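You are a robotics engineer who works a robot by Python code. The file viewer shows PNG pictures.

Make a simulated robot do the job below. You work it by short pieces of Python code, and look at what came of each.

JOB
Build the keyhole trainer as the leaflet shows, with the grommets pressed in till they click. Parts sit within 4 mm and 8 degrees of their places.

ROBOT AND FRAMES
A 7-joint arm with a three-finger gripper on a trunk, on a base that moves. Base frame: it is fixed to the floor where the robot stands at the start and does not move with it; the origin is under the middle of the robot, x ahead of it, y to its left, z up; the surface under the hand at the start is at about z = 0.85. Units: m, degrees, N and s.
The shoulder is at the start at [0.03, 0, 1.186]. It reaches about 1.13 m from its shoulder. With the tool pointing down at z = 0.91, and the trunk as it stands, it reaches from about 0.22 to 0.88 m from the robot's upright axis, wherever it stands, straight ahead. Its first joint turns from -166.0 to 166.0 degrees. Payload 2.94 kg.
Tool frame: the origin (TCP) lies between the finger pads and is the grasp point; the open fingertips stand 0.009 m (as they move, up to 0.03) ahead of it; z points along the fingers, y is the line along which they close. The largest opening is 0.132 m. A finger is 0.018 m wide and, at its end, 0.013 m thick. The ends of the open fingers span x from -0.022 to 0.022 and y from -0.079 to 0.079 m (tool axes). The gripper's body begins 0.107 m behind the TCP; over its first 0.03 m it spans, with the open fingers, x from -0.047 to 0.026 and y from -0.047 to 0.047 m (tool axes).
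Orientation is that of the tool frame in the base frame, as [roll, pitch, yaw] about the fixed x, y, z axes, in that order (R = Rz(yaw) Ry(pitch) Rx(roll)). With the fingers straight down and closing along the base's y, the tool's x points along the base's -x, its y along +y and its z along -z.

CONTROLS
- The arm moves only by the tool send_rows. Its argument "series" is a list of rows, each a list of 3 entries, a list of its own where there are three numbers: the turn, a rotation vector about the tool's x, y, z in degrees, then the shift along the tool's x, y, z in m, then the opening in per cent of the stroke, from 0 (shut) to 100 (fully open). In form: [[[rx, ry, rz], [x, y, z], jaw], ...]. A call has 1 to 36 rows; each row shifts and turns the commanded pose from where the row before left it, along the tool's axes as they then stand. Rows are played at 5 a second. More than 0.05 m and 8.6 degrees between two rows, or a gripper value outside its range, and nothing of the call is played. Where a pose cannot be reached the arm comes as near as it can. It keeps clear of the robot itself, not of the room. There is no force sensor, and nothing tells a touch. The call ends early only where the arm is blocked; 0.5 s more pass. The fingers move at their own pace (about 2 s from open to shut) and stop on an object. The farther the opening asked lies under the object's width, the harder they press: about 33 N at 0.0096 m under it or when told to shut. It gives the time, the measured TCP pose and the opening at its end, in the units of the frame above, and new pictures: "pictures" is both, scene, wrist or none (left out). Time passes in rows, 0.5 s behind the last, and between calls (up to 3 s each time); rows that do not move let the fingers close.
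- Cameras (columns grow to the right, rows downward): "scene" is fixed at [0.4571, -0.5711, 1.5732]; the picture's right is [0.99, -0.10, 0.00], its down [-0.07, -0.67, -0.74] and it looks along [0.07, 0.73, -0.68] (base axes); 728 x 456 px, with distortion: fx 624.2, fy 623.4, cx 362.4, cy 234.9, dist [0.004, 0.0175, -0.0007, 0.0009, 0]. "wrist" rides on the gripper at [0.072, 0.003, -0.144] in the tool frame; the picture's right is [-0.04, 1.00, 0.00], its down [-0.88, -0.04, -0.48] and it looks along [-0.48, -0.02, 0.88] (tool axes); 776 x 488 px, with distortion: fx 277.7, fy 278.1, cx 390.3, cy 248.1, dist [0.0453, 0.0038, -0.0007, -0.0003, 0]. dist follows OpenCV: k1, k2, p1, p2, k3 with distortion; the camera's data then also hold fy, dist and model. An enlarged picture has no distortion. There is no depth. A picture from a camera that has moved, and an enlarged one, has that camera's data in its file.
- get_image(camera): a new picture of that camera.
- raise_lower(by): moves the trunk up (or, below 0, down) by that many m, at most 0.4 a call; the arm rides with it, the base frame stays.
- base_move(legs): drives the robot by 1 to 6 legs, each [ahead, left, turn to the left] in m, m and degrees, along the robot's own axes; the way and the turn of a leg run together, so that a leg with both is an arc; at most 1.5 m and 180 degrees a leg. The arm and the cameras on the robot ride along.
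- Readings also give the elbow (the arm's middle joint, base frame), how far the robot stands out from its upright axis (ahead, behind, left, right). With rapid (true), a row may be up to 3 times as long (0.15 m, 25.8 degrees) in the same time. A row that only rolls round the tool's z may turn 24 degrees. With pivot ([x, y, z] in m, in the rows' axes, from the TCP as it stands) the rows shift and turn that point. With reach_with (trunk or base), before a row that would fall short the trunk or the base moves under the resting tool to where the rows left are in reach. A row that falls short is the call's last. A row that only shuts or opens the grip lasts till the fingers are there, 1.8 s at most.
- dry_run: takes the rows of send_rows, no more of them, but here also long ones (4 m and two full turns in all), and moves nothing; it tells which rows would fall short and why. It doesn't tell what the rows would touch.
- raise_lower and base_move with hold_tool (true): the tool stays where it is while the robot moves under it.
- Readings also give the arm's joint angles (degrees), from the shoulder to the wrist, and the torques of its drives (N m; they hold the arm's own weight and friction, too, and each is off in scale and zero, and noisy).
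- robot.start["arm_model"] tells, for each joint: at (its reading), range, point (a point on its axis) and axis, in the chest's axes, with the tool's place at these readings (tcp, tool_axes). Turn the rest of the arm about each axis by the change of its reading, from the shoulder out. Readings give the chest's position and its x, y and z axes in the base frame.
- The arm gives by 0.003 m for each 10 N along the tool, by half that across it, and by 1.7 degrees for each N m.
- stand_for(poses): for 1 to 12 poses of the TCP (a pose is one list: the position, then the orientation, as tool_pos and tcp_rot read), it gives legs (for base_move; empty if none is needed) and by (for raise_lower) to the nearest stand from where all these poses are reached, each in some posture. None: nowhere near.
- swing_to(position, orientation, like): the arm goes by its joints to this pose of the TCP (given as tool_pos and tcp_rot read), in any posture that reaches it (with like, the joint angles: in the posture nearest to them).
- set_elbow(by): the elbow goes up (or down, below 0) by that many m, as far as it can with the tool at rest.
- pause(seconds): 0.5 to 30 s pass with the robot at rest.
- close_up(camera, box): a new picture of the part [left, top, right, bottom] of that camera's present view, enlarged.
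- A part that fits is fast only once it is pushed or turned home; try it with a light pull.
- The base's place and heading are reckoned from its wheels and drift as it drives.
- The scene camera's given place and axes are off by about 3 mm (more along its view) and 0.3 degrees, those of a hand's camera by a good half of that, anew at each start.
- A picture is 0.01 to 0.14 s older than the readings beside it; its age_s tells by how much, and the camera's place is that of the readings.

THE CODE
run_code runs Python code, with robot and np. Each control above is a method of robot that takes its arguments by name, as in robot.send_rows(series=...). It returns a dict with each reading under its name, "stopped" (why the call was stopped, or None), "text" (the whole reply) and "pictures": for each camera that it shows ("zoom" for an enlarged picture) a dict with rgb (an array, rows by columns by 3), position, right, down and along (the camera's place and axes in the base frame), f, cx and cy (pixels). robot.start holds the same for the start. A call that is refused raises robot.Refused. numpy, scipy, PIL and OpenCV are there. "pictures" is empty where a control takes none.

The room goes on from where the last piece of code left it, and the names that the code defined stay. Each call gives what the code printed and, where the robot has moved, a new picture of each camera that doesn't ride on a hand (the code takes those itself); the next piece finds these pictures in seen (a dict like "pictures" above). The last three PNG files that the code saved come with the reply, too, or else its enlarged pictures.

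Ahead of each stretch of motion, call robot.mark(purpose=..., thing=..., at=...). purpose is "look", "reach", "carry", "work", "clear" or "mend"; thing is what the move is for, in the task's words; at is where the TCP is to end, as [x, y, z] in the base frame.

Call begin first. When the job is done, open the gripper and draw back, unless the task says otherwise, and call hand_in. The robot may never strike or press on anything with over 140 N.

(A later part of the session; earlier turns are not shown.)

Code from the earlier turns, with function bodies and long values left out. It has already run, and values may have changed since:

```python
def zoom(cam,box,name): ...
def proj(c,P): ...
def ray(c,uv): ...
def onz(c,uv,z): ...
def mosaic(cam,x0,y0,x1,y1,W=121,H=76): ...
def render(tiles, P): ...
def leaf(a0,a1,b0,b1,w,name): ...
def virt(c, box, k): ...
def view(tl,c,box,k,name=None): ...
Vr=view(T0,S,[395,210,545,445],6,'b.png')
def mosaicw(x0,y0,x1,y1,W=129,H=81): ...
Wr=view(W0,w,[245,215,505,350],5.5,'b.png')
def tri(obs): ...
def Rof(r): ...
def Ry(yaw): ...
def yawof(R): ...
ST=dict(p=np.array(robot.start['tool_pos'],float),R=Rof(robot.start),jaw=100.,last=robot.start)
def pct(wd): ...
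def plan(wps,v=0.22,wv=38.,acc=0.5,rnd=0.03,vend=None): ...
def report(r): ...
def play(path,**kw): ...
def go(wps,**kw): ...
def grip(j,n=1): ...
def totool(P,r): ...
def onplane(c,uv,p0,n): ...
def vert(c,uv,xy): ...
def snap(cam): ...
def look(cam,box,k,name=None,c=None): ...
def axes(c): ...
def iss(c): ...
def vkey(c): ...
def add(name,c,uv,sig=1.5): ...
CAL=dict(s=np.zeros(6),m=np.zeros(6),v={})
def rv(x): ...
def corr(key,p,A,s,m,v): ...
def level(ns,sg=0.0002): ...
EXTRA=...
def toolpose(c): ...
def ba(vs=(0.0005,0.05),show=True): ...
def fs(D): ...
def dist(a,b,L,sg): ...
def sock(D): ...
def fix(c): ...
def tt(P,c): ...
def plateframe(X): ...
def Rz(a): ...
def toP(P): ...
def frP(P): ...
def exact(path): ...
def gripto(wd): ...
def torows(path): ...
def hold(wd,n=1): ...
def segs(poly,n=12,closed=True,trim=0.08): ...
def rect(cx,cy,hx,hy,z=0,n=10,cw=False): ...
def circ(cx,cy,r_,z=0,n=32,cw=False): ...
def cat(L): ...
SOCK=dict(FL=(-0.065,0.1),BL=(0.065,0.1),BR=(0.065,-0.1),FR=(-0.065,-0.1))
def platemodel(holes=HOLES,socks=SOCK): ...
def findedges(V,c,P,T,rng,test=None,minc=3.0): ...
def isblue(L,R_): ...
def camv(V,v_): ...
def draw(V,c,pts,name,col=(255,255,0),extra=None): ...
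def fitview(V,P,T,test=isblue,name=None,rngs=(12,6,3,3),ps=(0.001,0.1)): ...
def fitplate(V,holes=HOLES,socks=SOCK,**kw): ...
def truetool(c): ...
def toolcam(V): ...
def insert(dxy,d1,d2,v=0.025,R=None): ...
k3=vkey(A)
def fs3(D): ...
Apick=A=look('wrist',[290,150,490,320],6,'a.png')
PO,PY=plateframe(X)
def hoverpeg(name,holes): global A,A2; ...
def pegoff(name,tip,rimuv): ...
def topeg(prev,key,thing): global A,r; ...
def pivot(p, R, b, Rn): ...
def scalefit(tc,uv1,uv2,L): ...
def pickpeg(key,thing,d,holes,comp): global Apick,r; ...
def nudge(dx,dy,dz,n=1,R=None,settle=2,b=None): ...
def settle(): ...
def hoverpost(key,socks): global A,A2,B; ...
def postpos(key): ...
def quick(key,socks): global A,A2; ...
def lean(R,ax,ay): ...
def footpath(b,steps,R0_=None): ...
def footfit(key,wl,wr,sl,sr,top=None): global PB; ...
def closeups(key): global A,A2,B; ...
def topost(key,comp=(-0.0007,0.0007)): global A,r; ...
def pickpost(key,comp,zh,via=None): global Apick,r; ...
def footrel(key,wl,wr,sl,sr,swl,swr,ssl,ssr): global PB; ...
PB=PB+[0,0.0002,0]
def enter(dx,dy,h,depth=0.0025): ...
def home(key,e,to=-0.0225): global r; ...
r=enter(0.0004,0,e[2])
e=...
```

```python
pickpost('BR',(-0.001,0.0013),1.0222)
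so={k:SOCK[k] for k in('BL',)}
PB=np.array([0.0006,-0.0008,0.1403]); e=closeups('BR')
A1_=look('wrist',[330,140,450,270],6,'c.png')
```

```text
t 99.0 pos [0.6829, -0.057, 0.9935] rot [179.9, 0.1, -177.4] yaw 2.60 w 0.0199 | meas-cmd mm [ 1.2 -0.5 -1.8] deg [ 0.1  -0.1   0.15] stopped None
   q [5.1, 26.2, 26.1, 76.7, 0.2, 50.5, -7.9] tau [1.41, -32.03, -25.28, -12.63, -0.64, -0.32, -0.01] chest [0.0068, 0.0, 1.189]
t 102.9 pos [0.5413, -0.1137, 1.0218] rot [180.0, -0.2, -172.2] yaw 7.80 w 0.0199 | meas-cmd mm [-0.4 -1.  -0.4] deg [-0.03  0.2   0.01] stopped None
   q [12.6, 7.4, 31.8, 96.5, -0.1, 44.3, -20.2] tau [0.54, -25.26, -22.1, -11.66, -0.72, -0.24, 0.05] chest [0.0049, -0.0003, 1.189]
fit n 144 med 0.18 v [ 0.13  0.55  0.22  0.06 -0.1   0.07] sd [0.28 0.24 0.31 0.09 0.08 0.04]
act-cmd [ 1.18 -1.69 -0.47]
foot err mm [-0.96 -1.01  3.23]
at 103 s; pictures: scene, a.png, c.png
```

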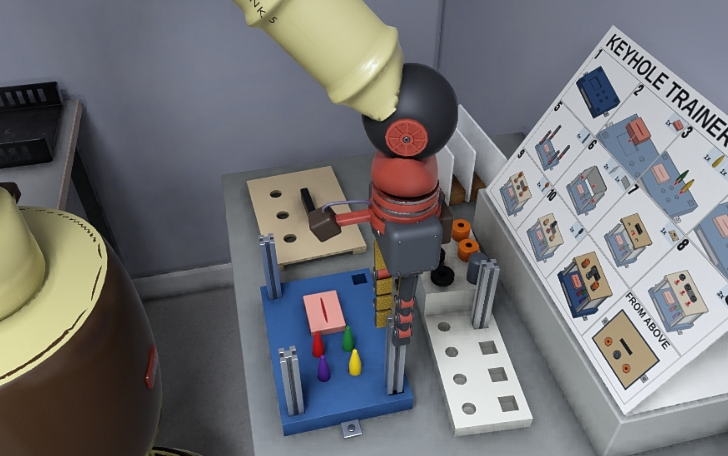

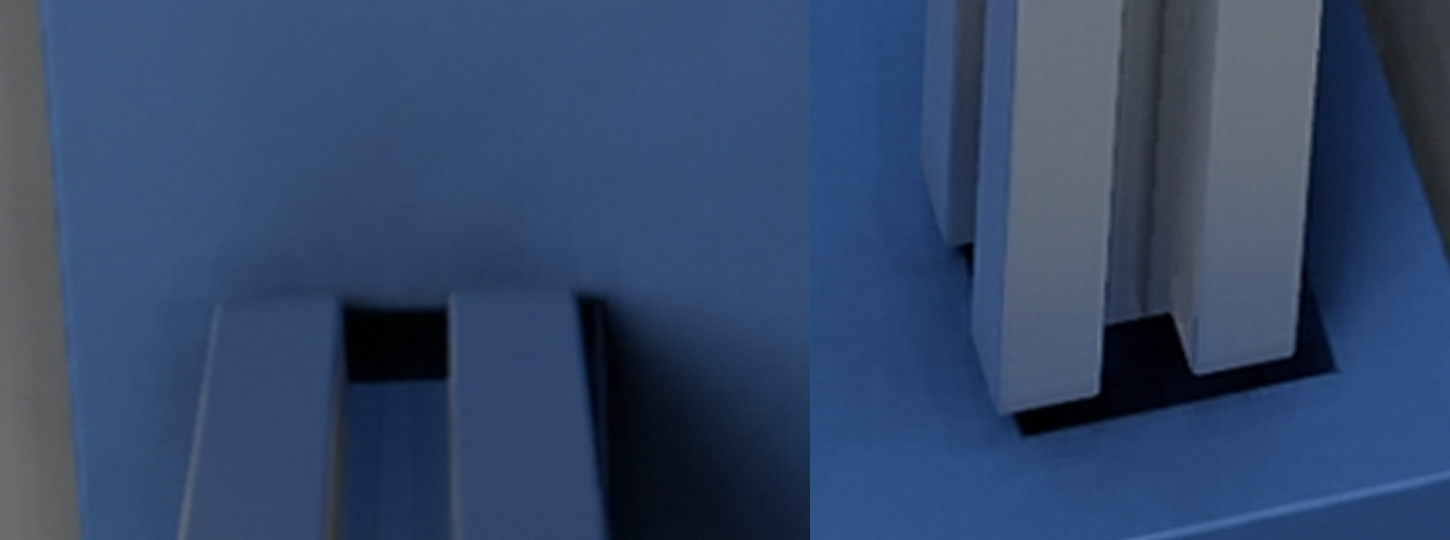

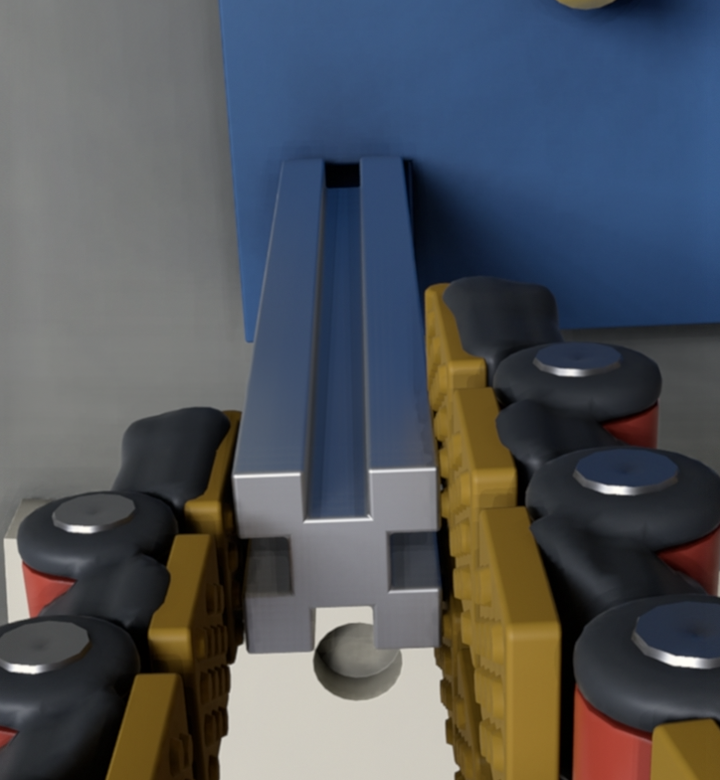

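```python
footrel('BR',(216,300),(576,286),(1001,415),(1295,356),(224,314),(607,297),(1023,437),(1338,371))
e=postpos('BR')
robot.mark(purpose='carry',thing='post',at=(ST['p']+[-e[0],-e[1],-0.025]).tolist())
r=nudge(-e[0]-0.0003,-e[1]-0.0003,-(e[2]-0.001),3,settle=0)
e=closeups('BR')
```

```text
bias [-0.11  0.1   0.  ] [0.07 0.02 0.  ] wrist [-2.08 -0.99  3.55] scene [-2.4  -1.    3.55]
PB [ 0.0019 -0.0008  0.14  ]
foot err mm [-2.24 -0.99  3.55]
t 103.7 pos [0.5434, -0.114, 1.0187] rot [180.0, -0.2, -172.2] yaw 7.80 w 0.0199 | meas-cmd mm [-0.1 -2.2 -1. ] deg [-0.03  0.2   0.01] stopped None
   q [12.4, 7.8, 31.9, 96.2, -0.1, 44.1, -20.0] tau [0.76, -25.58, -22.58, -11.5, -0.72, -0.26, -0.13] chest [0.005, -0.0003, 1.189]
fit n 141 med 0.2 v [ 1.1   0.23 -0.54  0.02 -0.15  0.06] sd [0.28 0.24 0.31 0.09 0.08 0.04]
act-cmd [ 2.13 -1.08 -0.49]
foot err mm [0.62 0.   0.98]
at 104 s; pictures: scene, a.png
```

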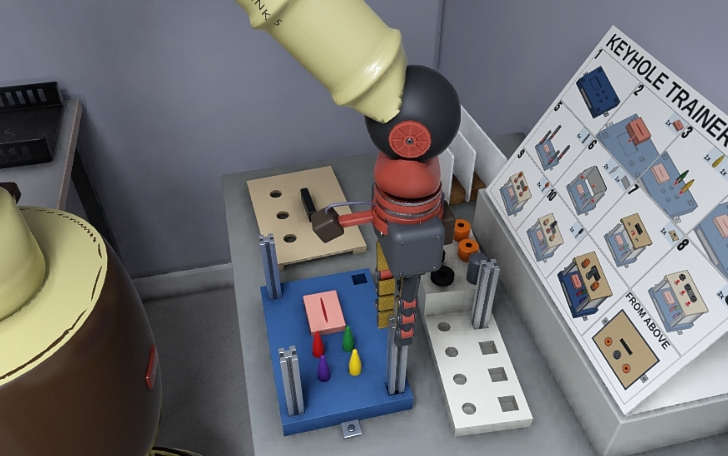

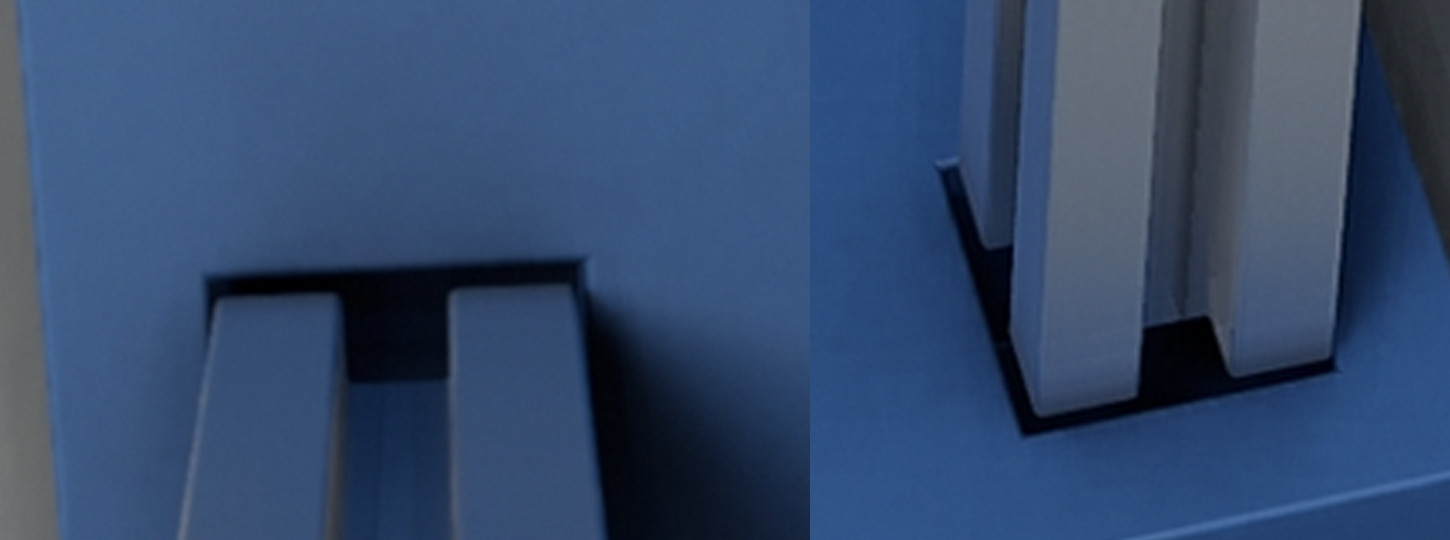

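```python
r=enter(-0.0006,0,e[2],0.002); e=closeups('BR')
if e[2]<-0.0012: e=home('BR',e)
```

```text
t 104.5 pos [0.5432, -0.1127, 1.0156] rot [180.0, -0.1, -172.3] yaw 7.70 w 0.0199 | meas-cmd mm [ 0.3 -0.8 -1.1] deg [-0.01  0.1  -0.09] stopped None
   q [12.5, 7.8, 32.1, 96.4, 0.0, 43.5, -20.3] tau [0.96, -24.32, -22.53, -11.78, -0.75, -0.03, 0.02] chest [0.0049, -0.0003, 1.189]
fit n 142 med 0.18 v [ 0.06  0.84 -0.11  0.05 -0.09  0.04] sd [0.28 0.23 0.31 0.09 0.08 0.04]
act-cmd [ 1.29 -1.65 -1.  ]
foot err mm [-0.28 -0.18 -2.53]
t 105.6 pos [0.5431, -0.112, 0.9962] rot [-179.9, 0.0, -172.3] yaw 7.70 w 0.0199 | meas-cmd mm [ 0.  -0.2 -0.5] deg [-0.1  -0.01 -0.09] stopped None
   q [12.5, 8.9, 33.2, 96.5, 0.0, 41.2, -20.3] tau [1.16, -23.45, -20.86, -10.05, -0.65, 0.16, -0.02] chest [0.005, -0.0002, 1.1891]
fit n 139 med 0.17 v [-0.24 -0.11  0.13  0.05 -0.09  0.03] sd [0.25 0.21 0.3  0.09 0.07 0.04]
act-cmd [ 0.54 -1.55  0.04]
foot err mm [ -0.66  -0.2  -21.46]
at 106 s; pictures: scene, a.png
```

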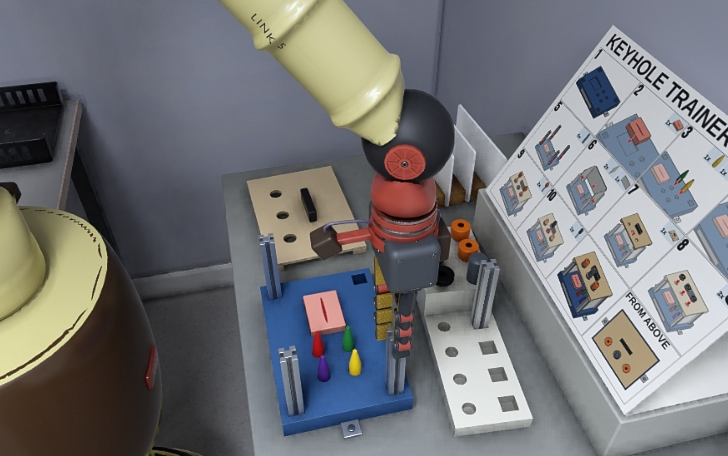

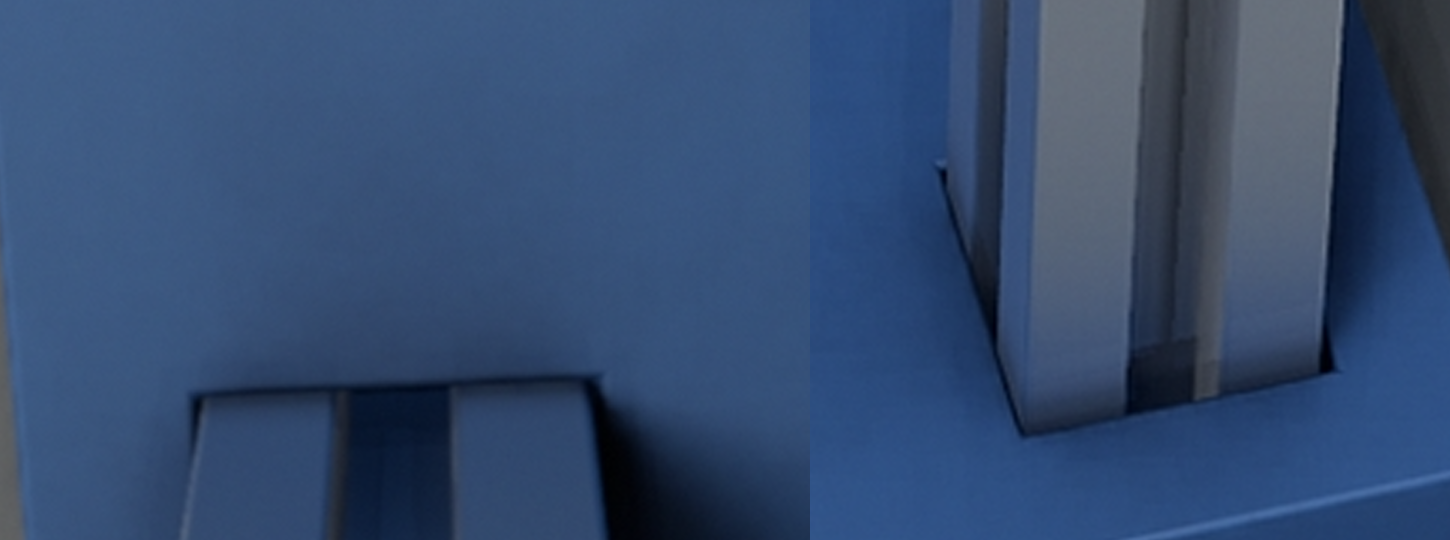

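```python
print(tri([(fix(Wr),(892,520)),(fix(Vr),(498,290))]))
topost('p1')
```

```text
(array([0.6787, 0.0324, 0.9566]), [0.2, 0.2])
t 106.4 pos [0.5431, -0.113, 0.9953] rot [-179.9, 0.0, -172.2] yaw 7.80 w 0.029 | meas-cmd mm [ 0.  -1.2 -1.4] deg [-0.1  -0.01  0.01] stopped None
   q [12.5, 8.9, 33.2, 96.4, 0.0, 41.1, -20.2] tau [0.95, -25.0, -22.74, -11.04, -0.68, -0.15, -0.04] chest [0.005, -0.0003, 1.189]
t 110.0 pos [0.6791, -0.0146, 0.9959] rot [-179.8, -0.1, -177.7] yaw 2.30 w 0.029 | meas-cmd mm [-0.5 -2.9  0.6] deg [-0.2   0.09 -0.15] stopped None
   q [1.2, 25.2, 26.7, 77.4, -0.2, 50.5, -3.3] tau [1.01, -32.09, -24.86, -12.74, -0.58, -0.16, -0.04] chest [0.0069, 0.0013, 1.1898]
at 110 s; pictures: scene, a.png
```

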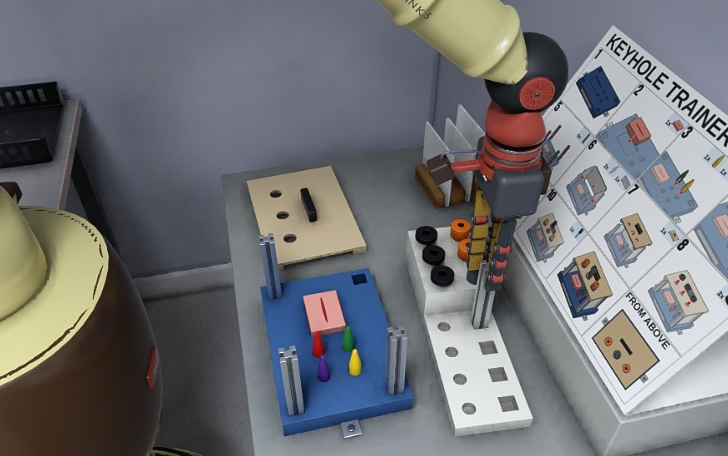

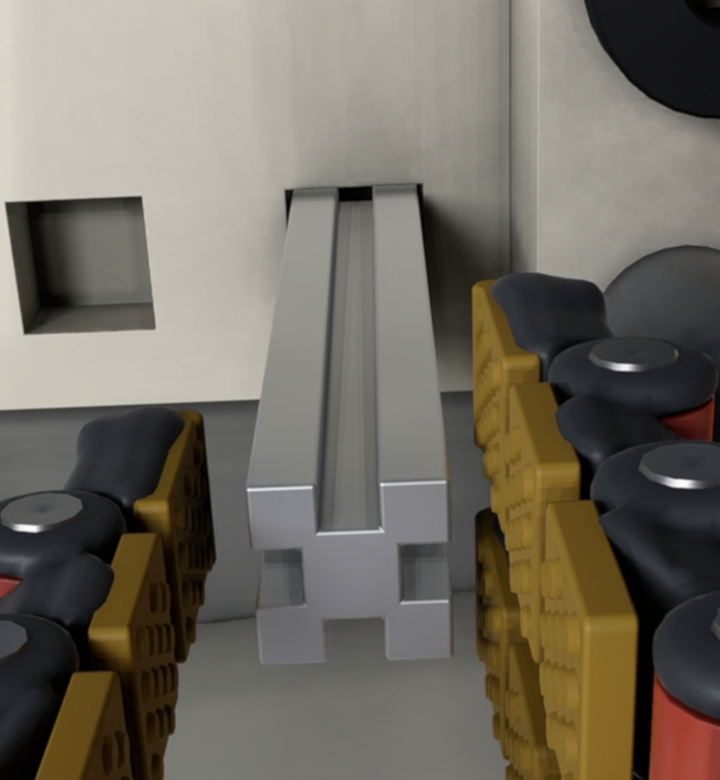

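```python
def pickpost(key,comp,zh,via=None,d=None):
    global r,Apick
    p=ST['p']+ST['R']@np.array(d)
    robot.mark(purpose='reach',thing='post',at=p.tolist())
    r=play([(p,ST['R'],ST['jaw']),(p,ST['R'],pct(0.009))])
    assert 0.017<r['gripper_width']<0.0215
    p0=ST['p'].copy(); h=frP([*SOCK[key],0]); tgt=np.array([h[0]+comp[0],h[1]+comp[1],zh])
    robot.mark(purpose='carry',thing='post',at=tgt.tolist())
    wps=[(p0+[0,0,0.025],None,None,0.06),(np.r_[p0[:2],1.115],None,None)]+[((tgt[0],tgt[1],1.105),Ry(PY),None),(tgt+[0,0,0.008],None,None,0.1),(tgt,None,None,0.02)]
    r=go(wps,rnd=0.025)
pickpost('BL',(-0.0008,0.0013),1.0222,d=[-0.0003,0.001,0])
so={}
PB=np.array([0.0006,-0.0008,0.1403]); e=closeups('BL')
A1_=look('wrist',[330,140,450,270],6,'c.png')
```

```text
t 111.3 pos [0.6792, -0.0133, 0.9952] rot [-179.7, -0.2, -177.7] yaw 2.30 w 0.0199 | meas-cmd mm [-0.7 -2.6 -0.1] deg [-0.31  0.19 -0.15] stopped None
   q [1.1, 25.3, 26.7, 77.3, -0.3, 50.5, -3.2] tau [0.6, -31.72, -24.95, -12.61, -0.72, -0.12, 0.03] chest [0.0069, 0.0013, 1.1898]
t 114.8 pos [0.5141, 0.0828, 1.0201] rot [-179.8, -0.3, -172.2] yaw 7.80 w 0.0199 | meas-cmd mm [-0.7 -2.6 -2.1] deg [-0.24  0.27  0.01] stopped None
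   q [-9.8, 3.1, 33.5, 100.9, -0.1, 42.6, 2.0] tau [1.07, -22.48, -21.82, -11.83, -0.66, -0.23, -0.02] chest [0.0055, 0.003, 1.189]
fit n 100 med 0.15 v [ 1.27 -0.13 -0.86  0.06 -0.06 -0.05] sd [0.29 0.24 0.34 0.09 0.08 0.05]
act-cmd [ 1.38 -1.92 -1.37]
foot err mm [-0.58 -1.58  2.32]
at 115 s; pictures: scene, a.png, c.png
```

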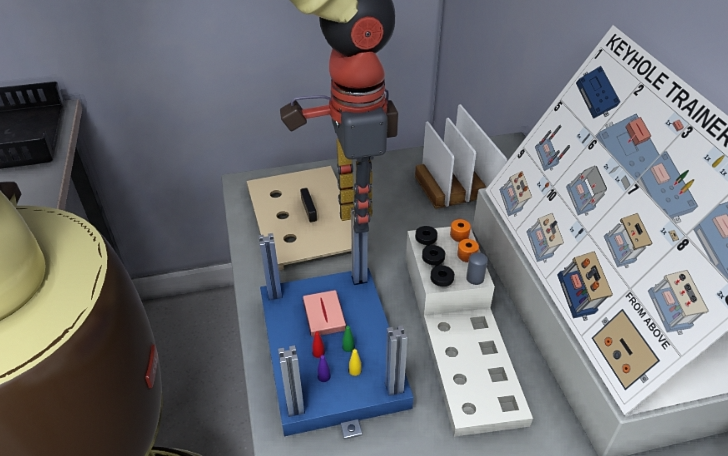

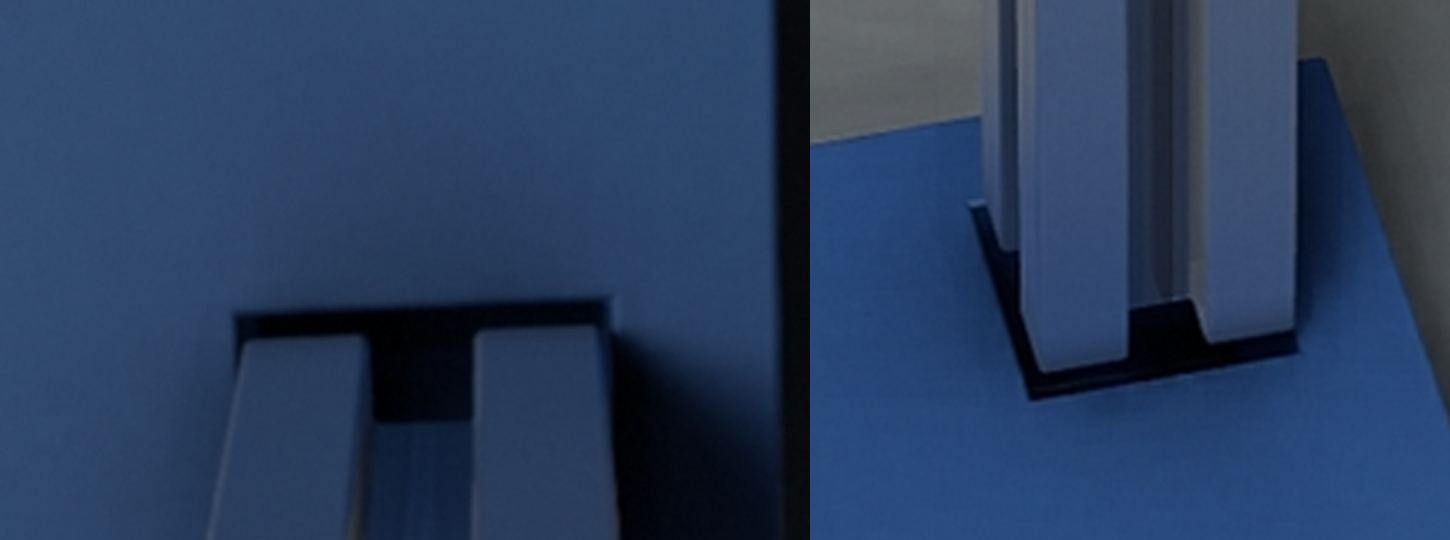

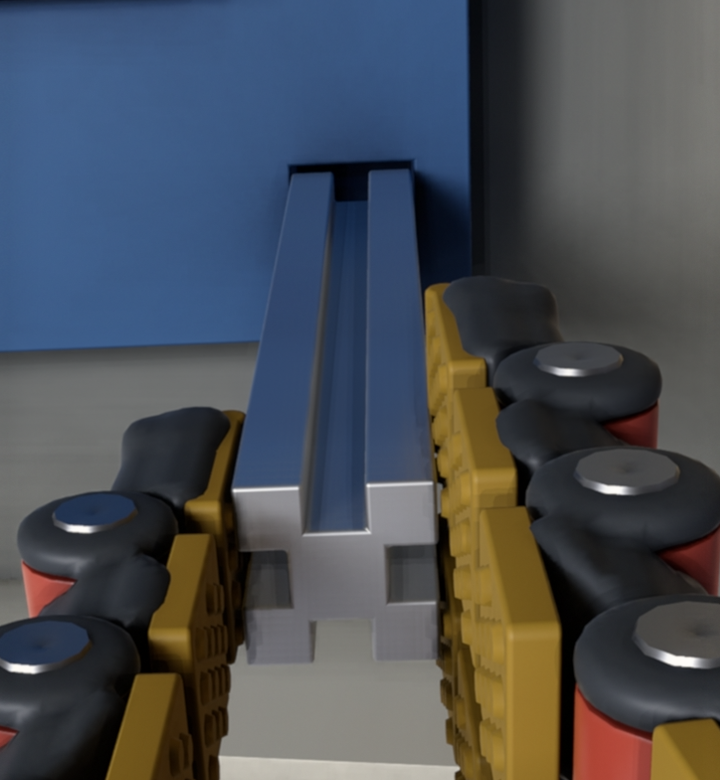

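```python
footrel('BL',(242,339),(601,325),(1038,373),(1295,330),(232,313),(616,295),(1030,401),(1300,351))
e=postpos('BL')
robot.mark(purpose='carry',thing='post',at=(ST['p']+[-e[0],-e[1],-0.025]).tolist())
r=nudge(-e[0]-0.0001,-e[1]-0.0002,-(e[2]-0.0006),2,settle=0)
e=closeups('BL')
```

```text
bias [0.02 0.01 0.  ] [-0.18  0.14  0.  ] wrist [ 0.46 -0.17  2.2 ] scene [ 0.23 -0.16  2.2 ]
PB [-0.0003  0.0006  0.1404]
foot err mm [ 0.35 -0.17  2.2 ]
t 115.6 pos [0.5155, 0.0831, 1.0196] rot [-179.8, -0.3, -172.2] yaw 7.80 w 0.0199 | meas-cmd mm [ 1.1 -2.2 -1. ] deg [-0.24  0.27  0.01] stopped None
   q [-9.8, 3.2, 33.6, 100.9, -0.1, 42.3, 2.0] tau [0.8, -22.99, -21.64, -11.51, -0.62, -0.35, 0.03] chest [0.0054, 0.0029, 1.189]
fit n 100 med 0.19 v [ 0.46 -0.35  0.25  0.01 -0.04 -0.06] sd [0.29 0.24 0.34 0.09 0.08 0.05]
act-cmd [ 1.7  -1.7  -1.61]
foot err mm [0.1  0.03 0.36]
at 116 s; pictures: scene, a.png
```

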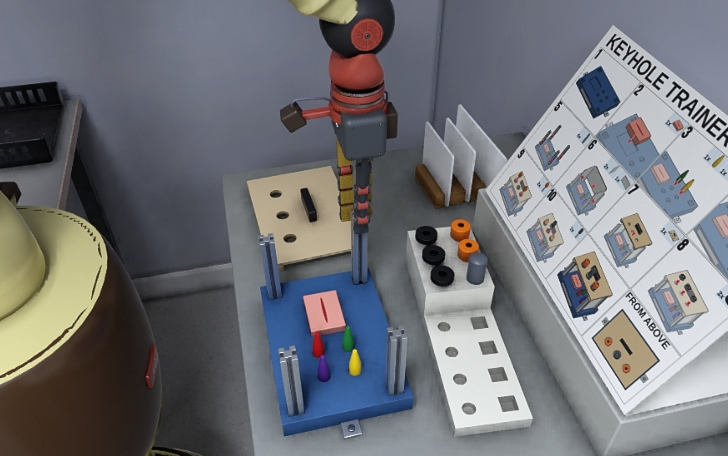

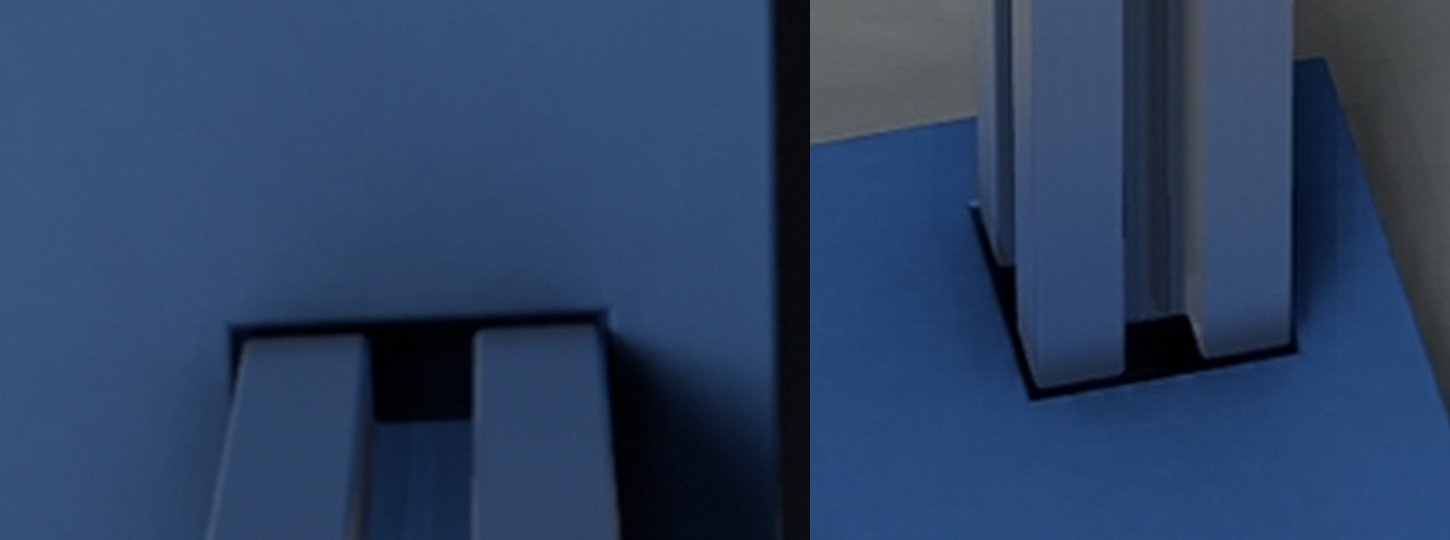

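```python
r=nudge(-0.0001,-0.0001,-0.0035,2,settle=0); e=closeups('BL')
if e[2]<-0.0012: e=home('BL',e,-0.0228)
Bw=look('scene',[405,95,515,215],8,'b.png')
Aw=look('wrist',[400,150,776,420],3,'c.png')
```

```text
t 116.4 pos [0.5158, 0.0858, 1.0158] rot [-179.8, -0.3, -172.2] yaw 7.80 w 0.0199 | meas-cmd mm [ 1.5  0.6 -1.3] deg [-0.24  0.27  0.01] stopped None
   q [-9.8, 3.4, 33.8, 100.9, -0.1, 41.9, 2.1] tau [0.5, -23.02, -21.73, -10.78, -0.67, -0.28, 0.01] chest [0.0056, 0.0029, 1.189]
fit n 100 med 0.23 v [ 1.16  0.62  0.57  0.04 -0.07 -0.12] sd [0.28 0.24 0.34 0.09 0.08 0.05]
act-cmd [ 1.82 -1.34 -1.58]
foot err mm [ 0.08  0.25 -3.1 ]
t 117.7 pos [0.5145, 0.0841, 0.9977] rot [-179.7, -0.2, -172.2] yaw 7.80 w 0.0199 | meas-cmd mm [ 0.2 -1.   0.3] deg [-0.32  0.16  0.01] stopped None
   q [-10.0, 4.7, 34.9, 100.7, -0.4, 39.6, 2.5] tau [0.55, -22.27, -21.74, -11.94, -0.48, -0.74, 0.08] chest [0.0051, 0.0028, 1.1891]
fit n 94 med 0.21 v [ 0.91  1.03  0.08  0.06 -0.05 -0.08] sd [0.26 0.21 0.34 0.09 0.08 0.05]
act-cmd [ 2.08 -0.41 -0.19]
foot err mm [  0.72   0.61 -21.41]
at 118 s; pictures: scene, a.png, b.png, c.png
```

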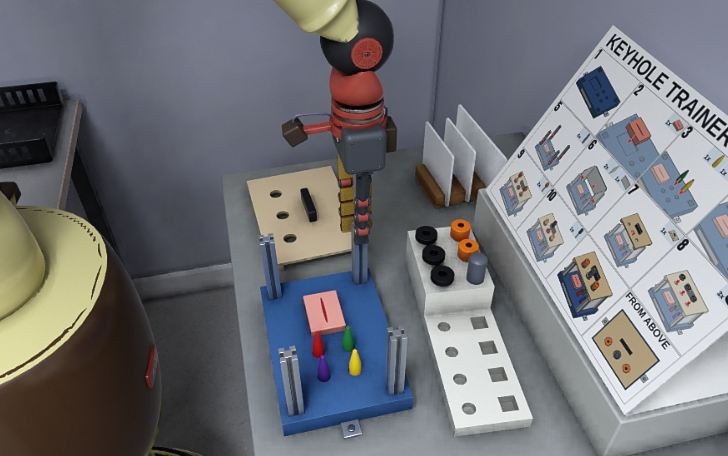

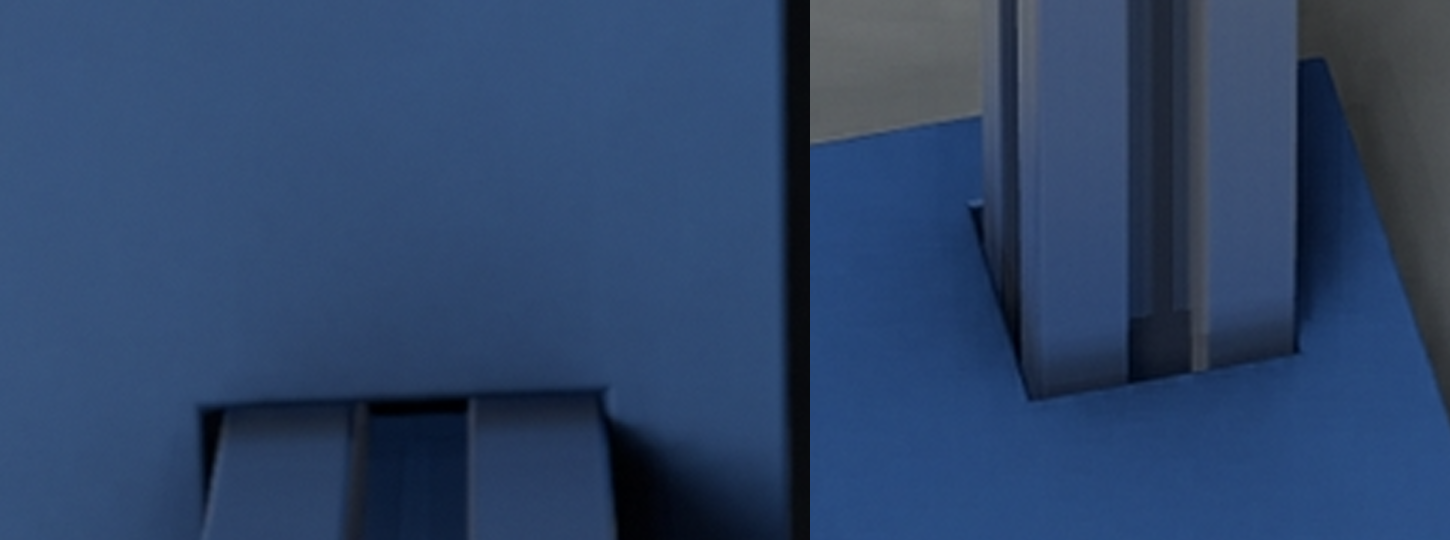

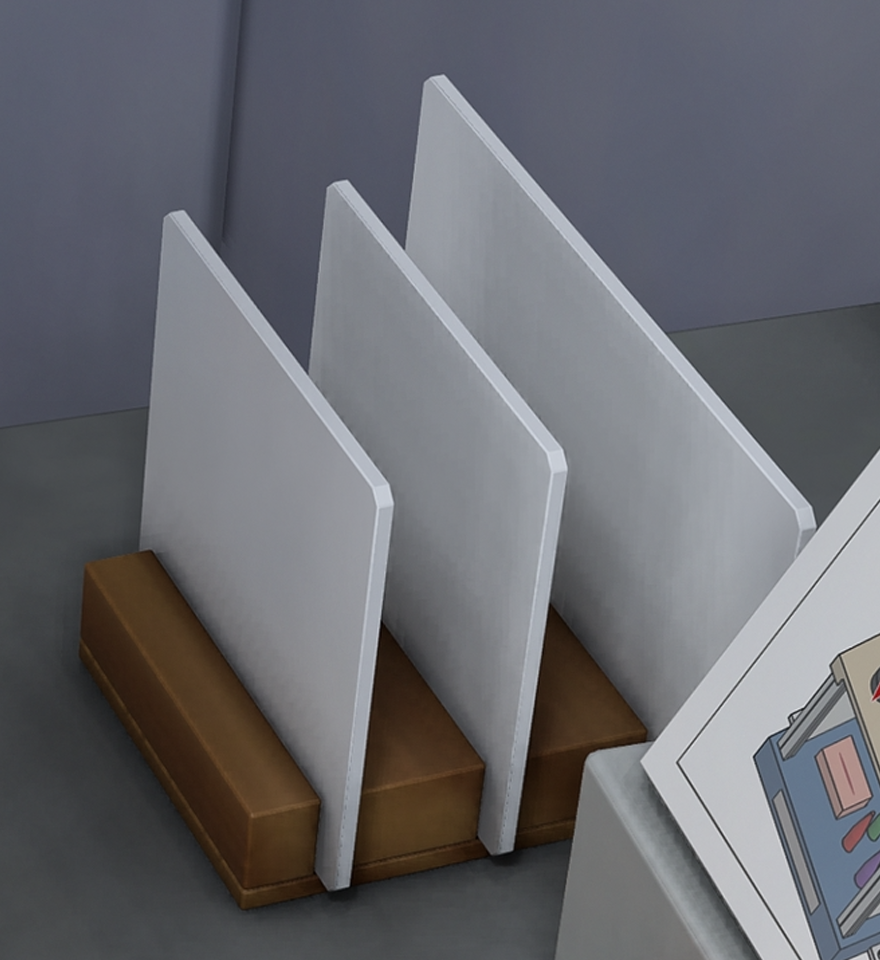

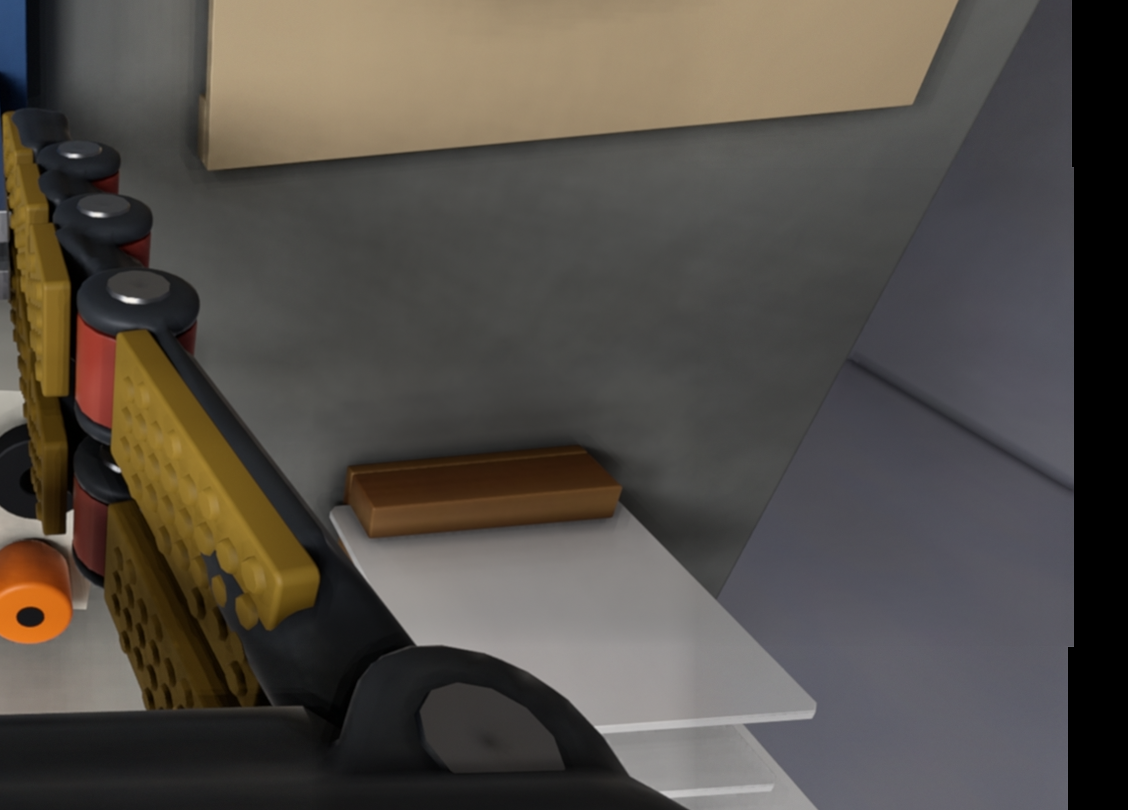

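```python
fBw,fAw=fix(Bw),fix(Aw)
w0_=tri([(fBw,(250,814)),(fAw,(367,507))]); w1_=tri([(fBw,(85,567)),(fAw,(620,487))]); print(w0_,w1_)
d=w1_[0]-w0_[0]; WY=np.degrees(np.arctan2(-d[0],d[1])); print('rack yaw',WY,np.linalg.norm(d))
tf=tri([(fBw,(172,212)),(fAw,(808,711))]); print('w1 top far',tf)
print('w2 top far',tri([(fBw,(333,182)),(fAw,(768,786))]))
zt=tf[0][2]
for a,b in (((178,211),(381,486)),((339,181),(557,451)),((437,76),(804,507))):
    q=onz(fBw,[a,b],zt); d=q[0]-q[1]; print(q.mean(0),np.linalg.norm(d),np.degrees(np.arctan2(-d[0],d[1])))
q=onz(fBw,[(373,487),(389,485)],zt); print('thick',np.linalg.norm(q[0]-q[1]))
n=onz(fBw,(385,505),zt-0.003)[0]; print(n,vert(fBw,(340,889),n[:2]))
```

```text
(array([0.668 , 0.2643, 0.8811]), [1.0, 1.0]) (array([0.6478, 0.3623, 0.8796]), [0.2, 0.2])
rack yaw 11.659843350321085 0.10013919786771835
w1 top far (array([0.6646, 0.3726, 0.9673]), [1.0, 1.0])
w2 top far (array([0.7025, 0.3796, 0.9683]), [0.9, 0.9])
[0.678  0.3201 0.9673] 0.1117000322523646 12.233369302467366
[0.7169 0.3287 0.9673] 0.11187033285478862 12.746558778930835
[0.7559 0.3374 0.9673] 0.18101406674112147 12.53410959011225
thick 0.0034803449324381053
[0.6905 0.2629 0.9643] [0.6902 0.263  0.86  ]
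at 118 s; pictures: none, as the robot has not moved
```

```python
WY=12.5
WC=[np.array([0.678,0.3201]),np.array([0.7169,0.3287]),np.array([0.7559,0.3374])]
p0=ST['p'].copy()
robot.mark(purpose='clear',thing='post',at=(p0+[0,0,0.045]).tolist())
gripto(0.029)
tgt=np.r_[WC[0]+[-0.001,0.001],0.973]
robot.mark(purpose='reach',thing='side wall',at=tgt.tolist())
path=plan([(p0+[0,0,0.03],None,None,0.12),(np.r_[p0[:2],1.06],None,None),((tgt[0],tgt[1],1.045),Ry(WY+90),pct(0.02)),(tgt,None,None,0.08)],rnd=0.025,wv=41)
print(len(path),robot.dry_run(series=torows(path))['text'])
r=play(path)
A=look('wrist',[300,20,480,340],4,'a.png')
B=look('scene',[405,95,515,215],8,'b.png')
Bp=look('scene',[250,220,420,430],6,'c.png')
```

```text
t 118.4 pos [0.5146, 0.0841, 0.9972] rot [-179.7, -0.2, -172.2] yaw 7.80 w 0.0292 | meas-cmd mm [ 0.3 -1.  -0.2] deg [-0.32  0.16  0.01] stopped None
   q [-10.0, 4.7, 34.9, 100.8, -0.4, 39.6, 2.5] tau [1.24, -22.61, -21.41, -10.93, -0.62, -0.24, -0.07] chest [0.0054, 0.0029, 1.189]
20 every row is in reach
t 123.6 pos [0.6778, 0.3192, 0.9709] rot [179.9, 0.2, -77.5] yaw 102.50 w 0.0205 | meas-cmd mm [ 0.8 -1.9 -2.1] deg [0.17 0.14 0.  ] stopped None
   q [-26.1, 37.3, 22.8, 64.4, 0.3, 55.3, -76.5] tau [1.44, -36.65, -26.24, -12.73, -0.62, -0.29, -0.06] chest [0.0068, 0.0045, 1.1886]
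at 124 s; pictures: scene, a.png, b.png, c.png
```

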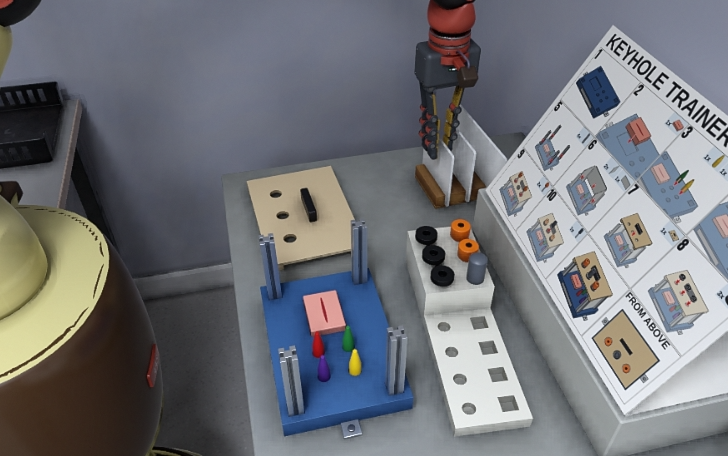

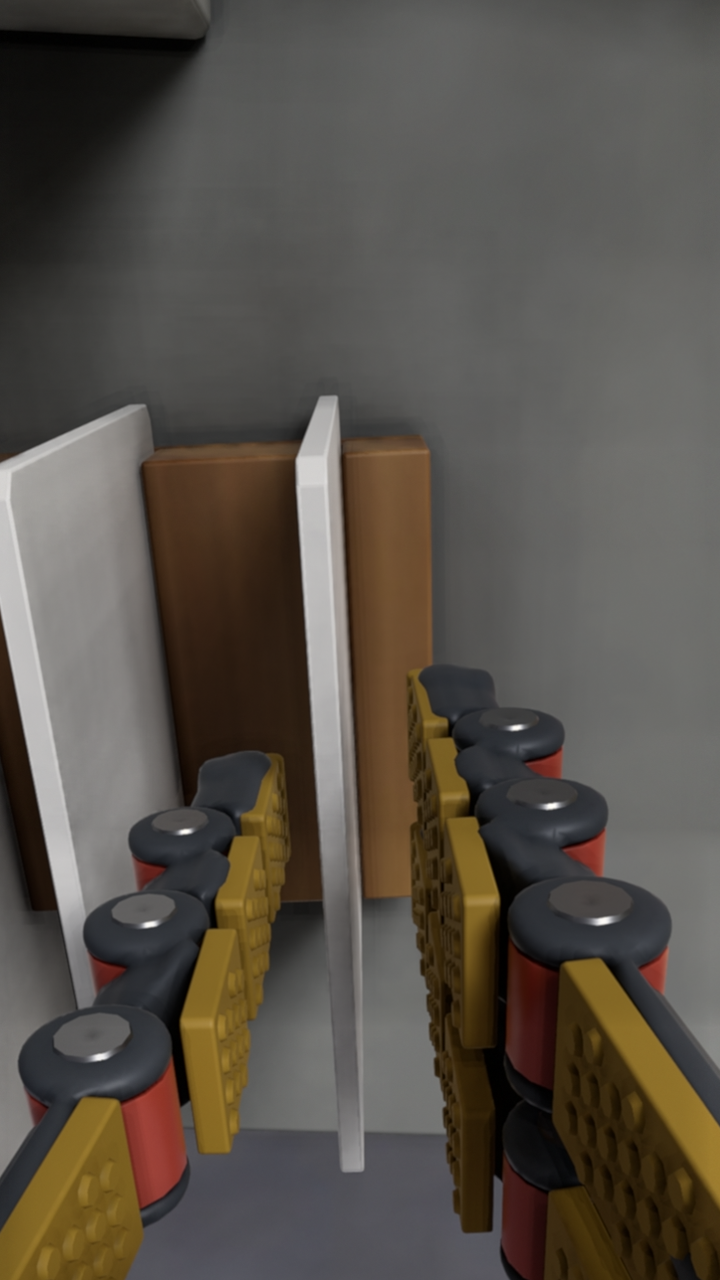

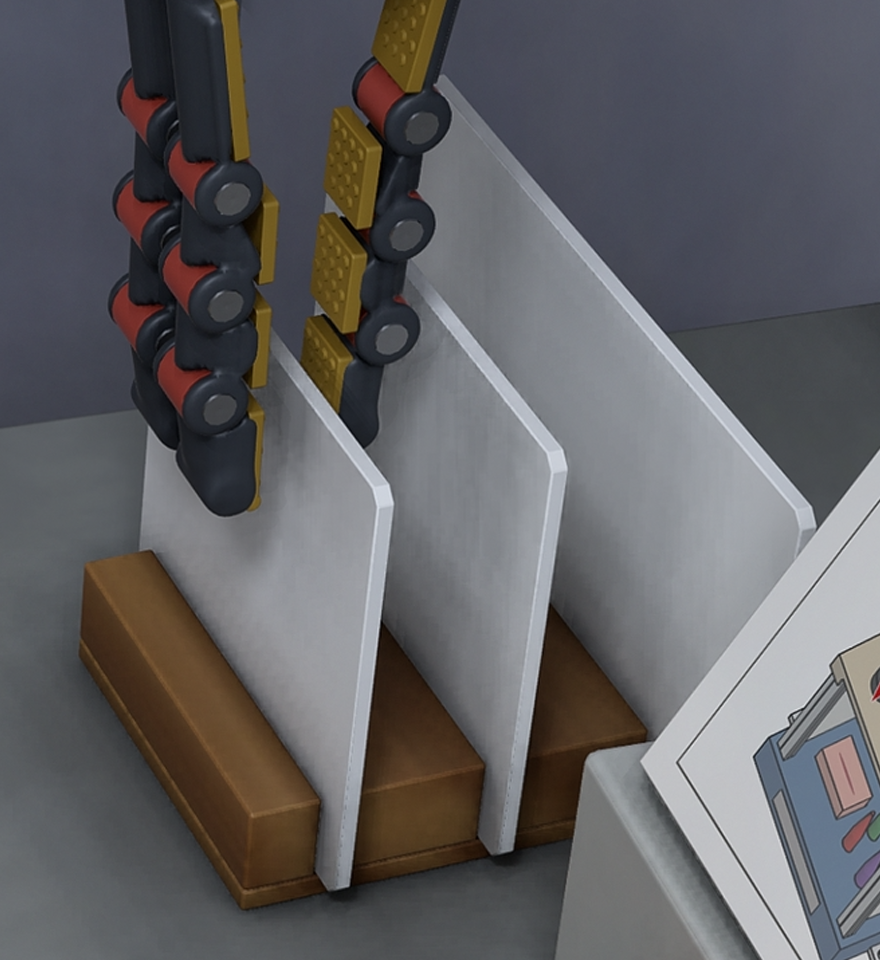

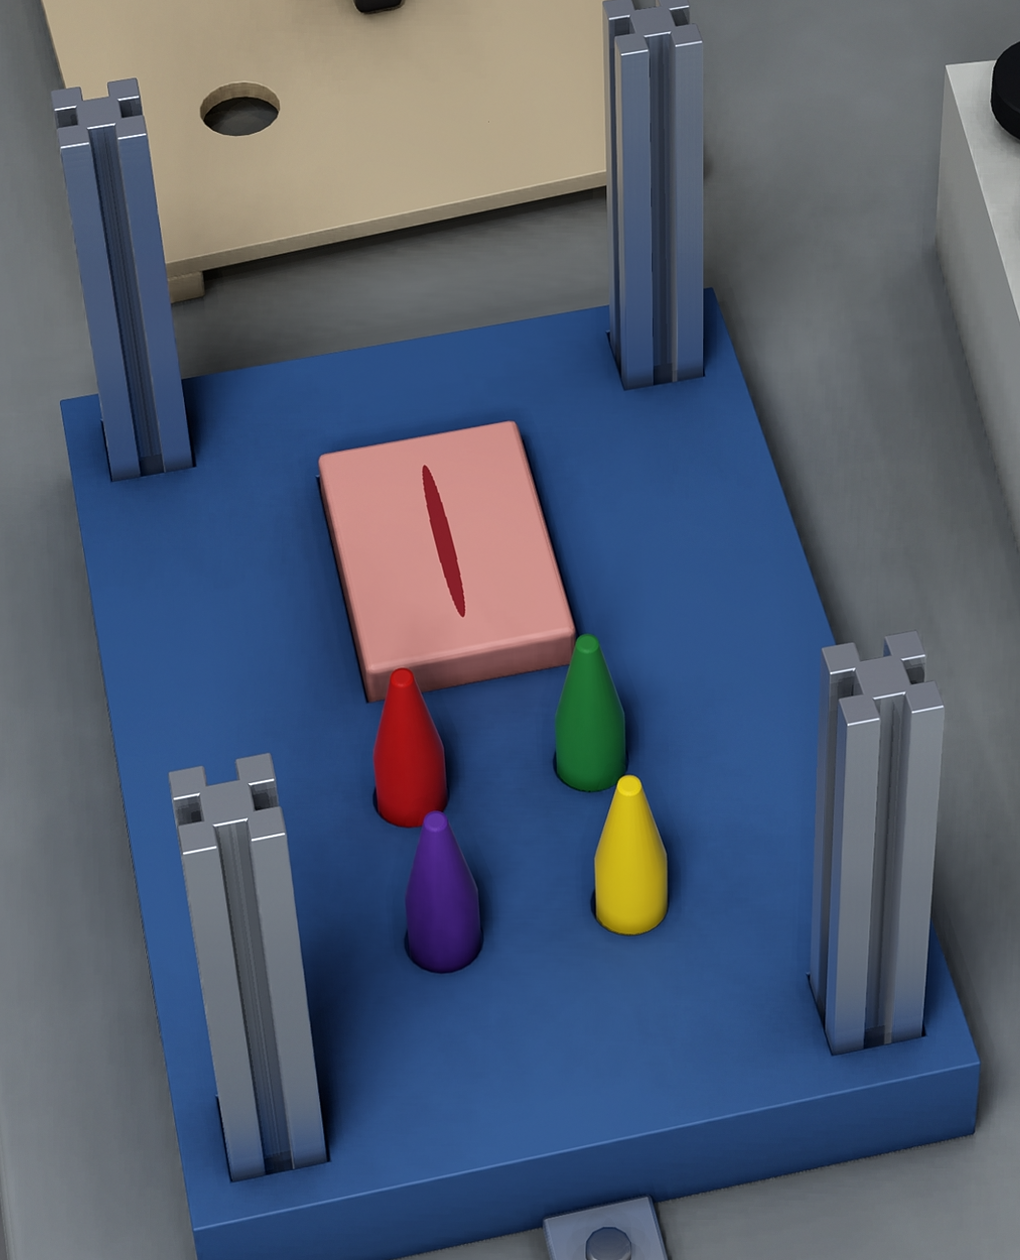

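```python
for n,a,b in [('f5d',(510,719),(219,409)),('f5t',(180,821),(392,338)),('w1n',(312,486),(381,486)),('w1s',(313,458),(385,505)),('w1b',(328,397),(340,889)),('wd0',(428,450),(250,814))]: add(n,A,a,1.5); add(n,B,b,2.5)
add('w1f',A,(352,1171),1.5); add('w1f',Bw,(178,211),2.5)
k5=vkey(A)
EXTRA.append(level(['w1n','w1f'],0.0003))
def fs5(D):
    t=lambda n,k=k5:D['_t'](k,D[n])
    return np.array([(t('f5d')[1]+t('f5t')[1])/2/0.0004,(t('f5d')[0]-t('f3d',k3)[0])/0.0002,(t('f5t')[0]-t('f3t',k3)[0])/0.0002])
EXTRA.append(fs5)
keep=dict(CAL['v']); old=(PO.copy(),PY)
X=ba(vs=(0.001,0.1)); PO,PY=plateframe(X); print(PO,PY,old)
for k in('w1n','w1s','w1b','w1f','f5d','f5t'): print(k,X[k],tt(X[k],A)[0])
print(np.linalg.norm(X['w1n']-X['w1f']), truetool(A)[0]-ST['p'])
fP=fix(Bp)
for k,uv in dict(FL=(99,112),BL=(653,19),BR=(882,678),FR=(228,803)).items(): print(k,np.round(toP(onz(fP,uv,PO[2]+0.1135))*1000,1))
```

```text
cost 48.4 rms 0.29 scene [ 1.9  -2.81  0.77  0.04  0.26  0.14] +- [1.43 1.07 1.83 0.08 0.09 0.09]
mount [-0.67  1.68  0.3  -0.04  0.01 -0.06] +- [0.46 0.35 1.58 0.08 0.09 0.1 ]
 view [0.4276 0.0175 1.2472] [-1.01  0.59 -0.91  0.02 -0.01  0.04]
 view [0.5378 0.1926 1.0725] [ 0.87 -0.17 -0.07 -0.03 -0.05 -0.05]
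 view [0.5514 0.2168 1.0482] [ 0.1   0.18  0.55  0.   -0.01 -0.  ]
 view [0.5508 0.2144 1.0287] [ 0.21 -0.11 -0.3  -0.    0.    0.  ]
 view [0.551  0.2184 1.0261] [-0.19 -1.09 -0.46 -0.    0.01 -0.01]
 view [0.3877 0.0111 1.0597] [ 1.29  0.93  0.77 -0.    0.01  0.07]
 view [0.3877 0.011  1.0509] [-0.01  0.44 -0.33  0.01 -0.   -0.02]
 view [ 0.5598 -0.1064  1.0681] [ 0.46 -1.19 -0.1   0.    0.01 -0.01]
 view [ 0.5605 -0.1076  1.0462] [-0.23  0.06  0.4  -0.01 -0.    0.01]
 view [ 0.6492 -0.0858  1.0702] [ 0.12  0.25  0.19 -0.02 -0.01  0.01]
 view [ 0.6503 -0.0825  1.0458] [-1.13  0.31  0.4   0.   -0.01 -0.  ]
 view [0.6909 0.2464 1.1146] [-0.69  0.1  -0.23  0.01  0.04 -0.03]
[ 0.4649 -0.0237  0.8782] 7.769764668669645 (array([ 0.4647, -0.0238,  0.8782]), np.float64(7.78657702766855))
w1n [0.6906 0.2674 0.9662] [ 0.0527 -0.0018  0.0046]
w1s [0.691  0.2645 0.9633] [ 0.0556 -0.0016  0.0075]
w1b [0.6914 0.2645 0.8588] [ 0.0561 -0.0023  0.112 ]
w1f [0.6666 0.377  0.9662] [-0.0595 -0.002   0.0051]
f5d [0.66   0.2909 0.9717] [ 0.0231  0.023  -0.0007]
f5t [0.7019 0.3136 0.9714] [ 0.01   -0.0228 -0.0004]
0.11218845090504248 [ 0.0005 -0.0027 -0.002 ]
FL [[-65.3  99.2 113.5]]
BL [[ 65.3 100.5 113.5]]
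BR [[  64.5 -100.9  113.5]]
FR [[ -64.9 -100.6  113.5]]
at 124 s; pictures: none, as the robot has not moved
```

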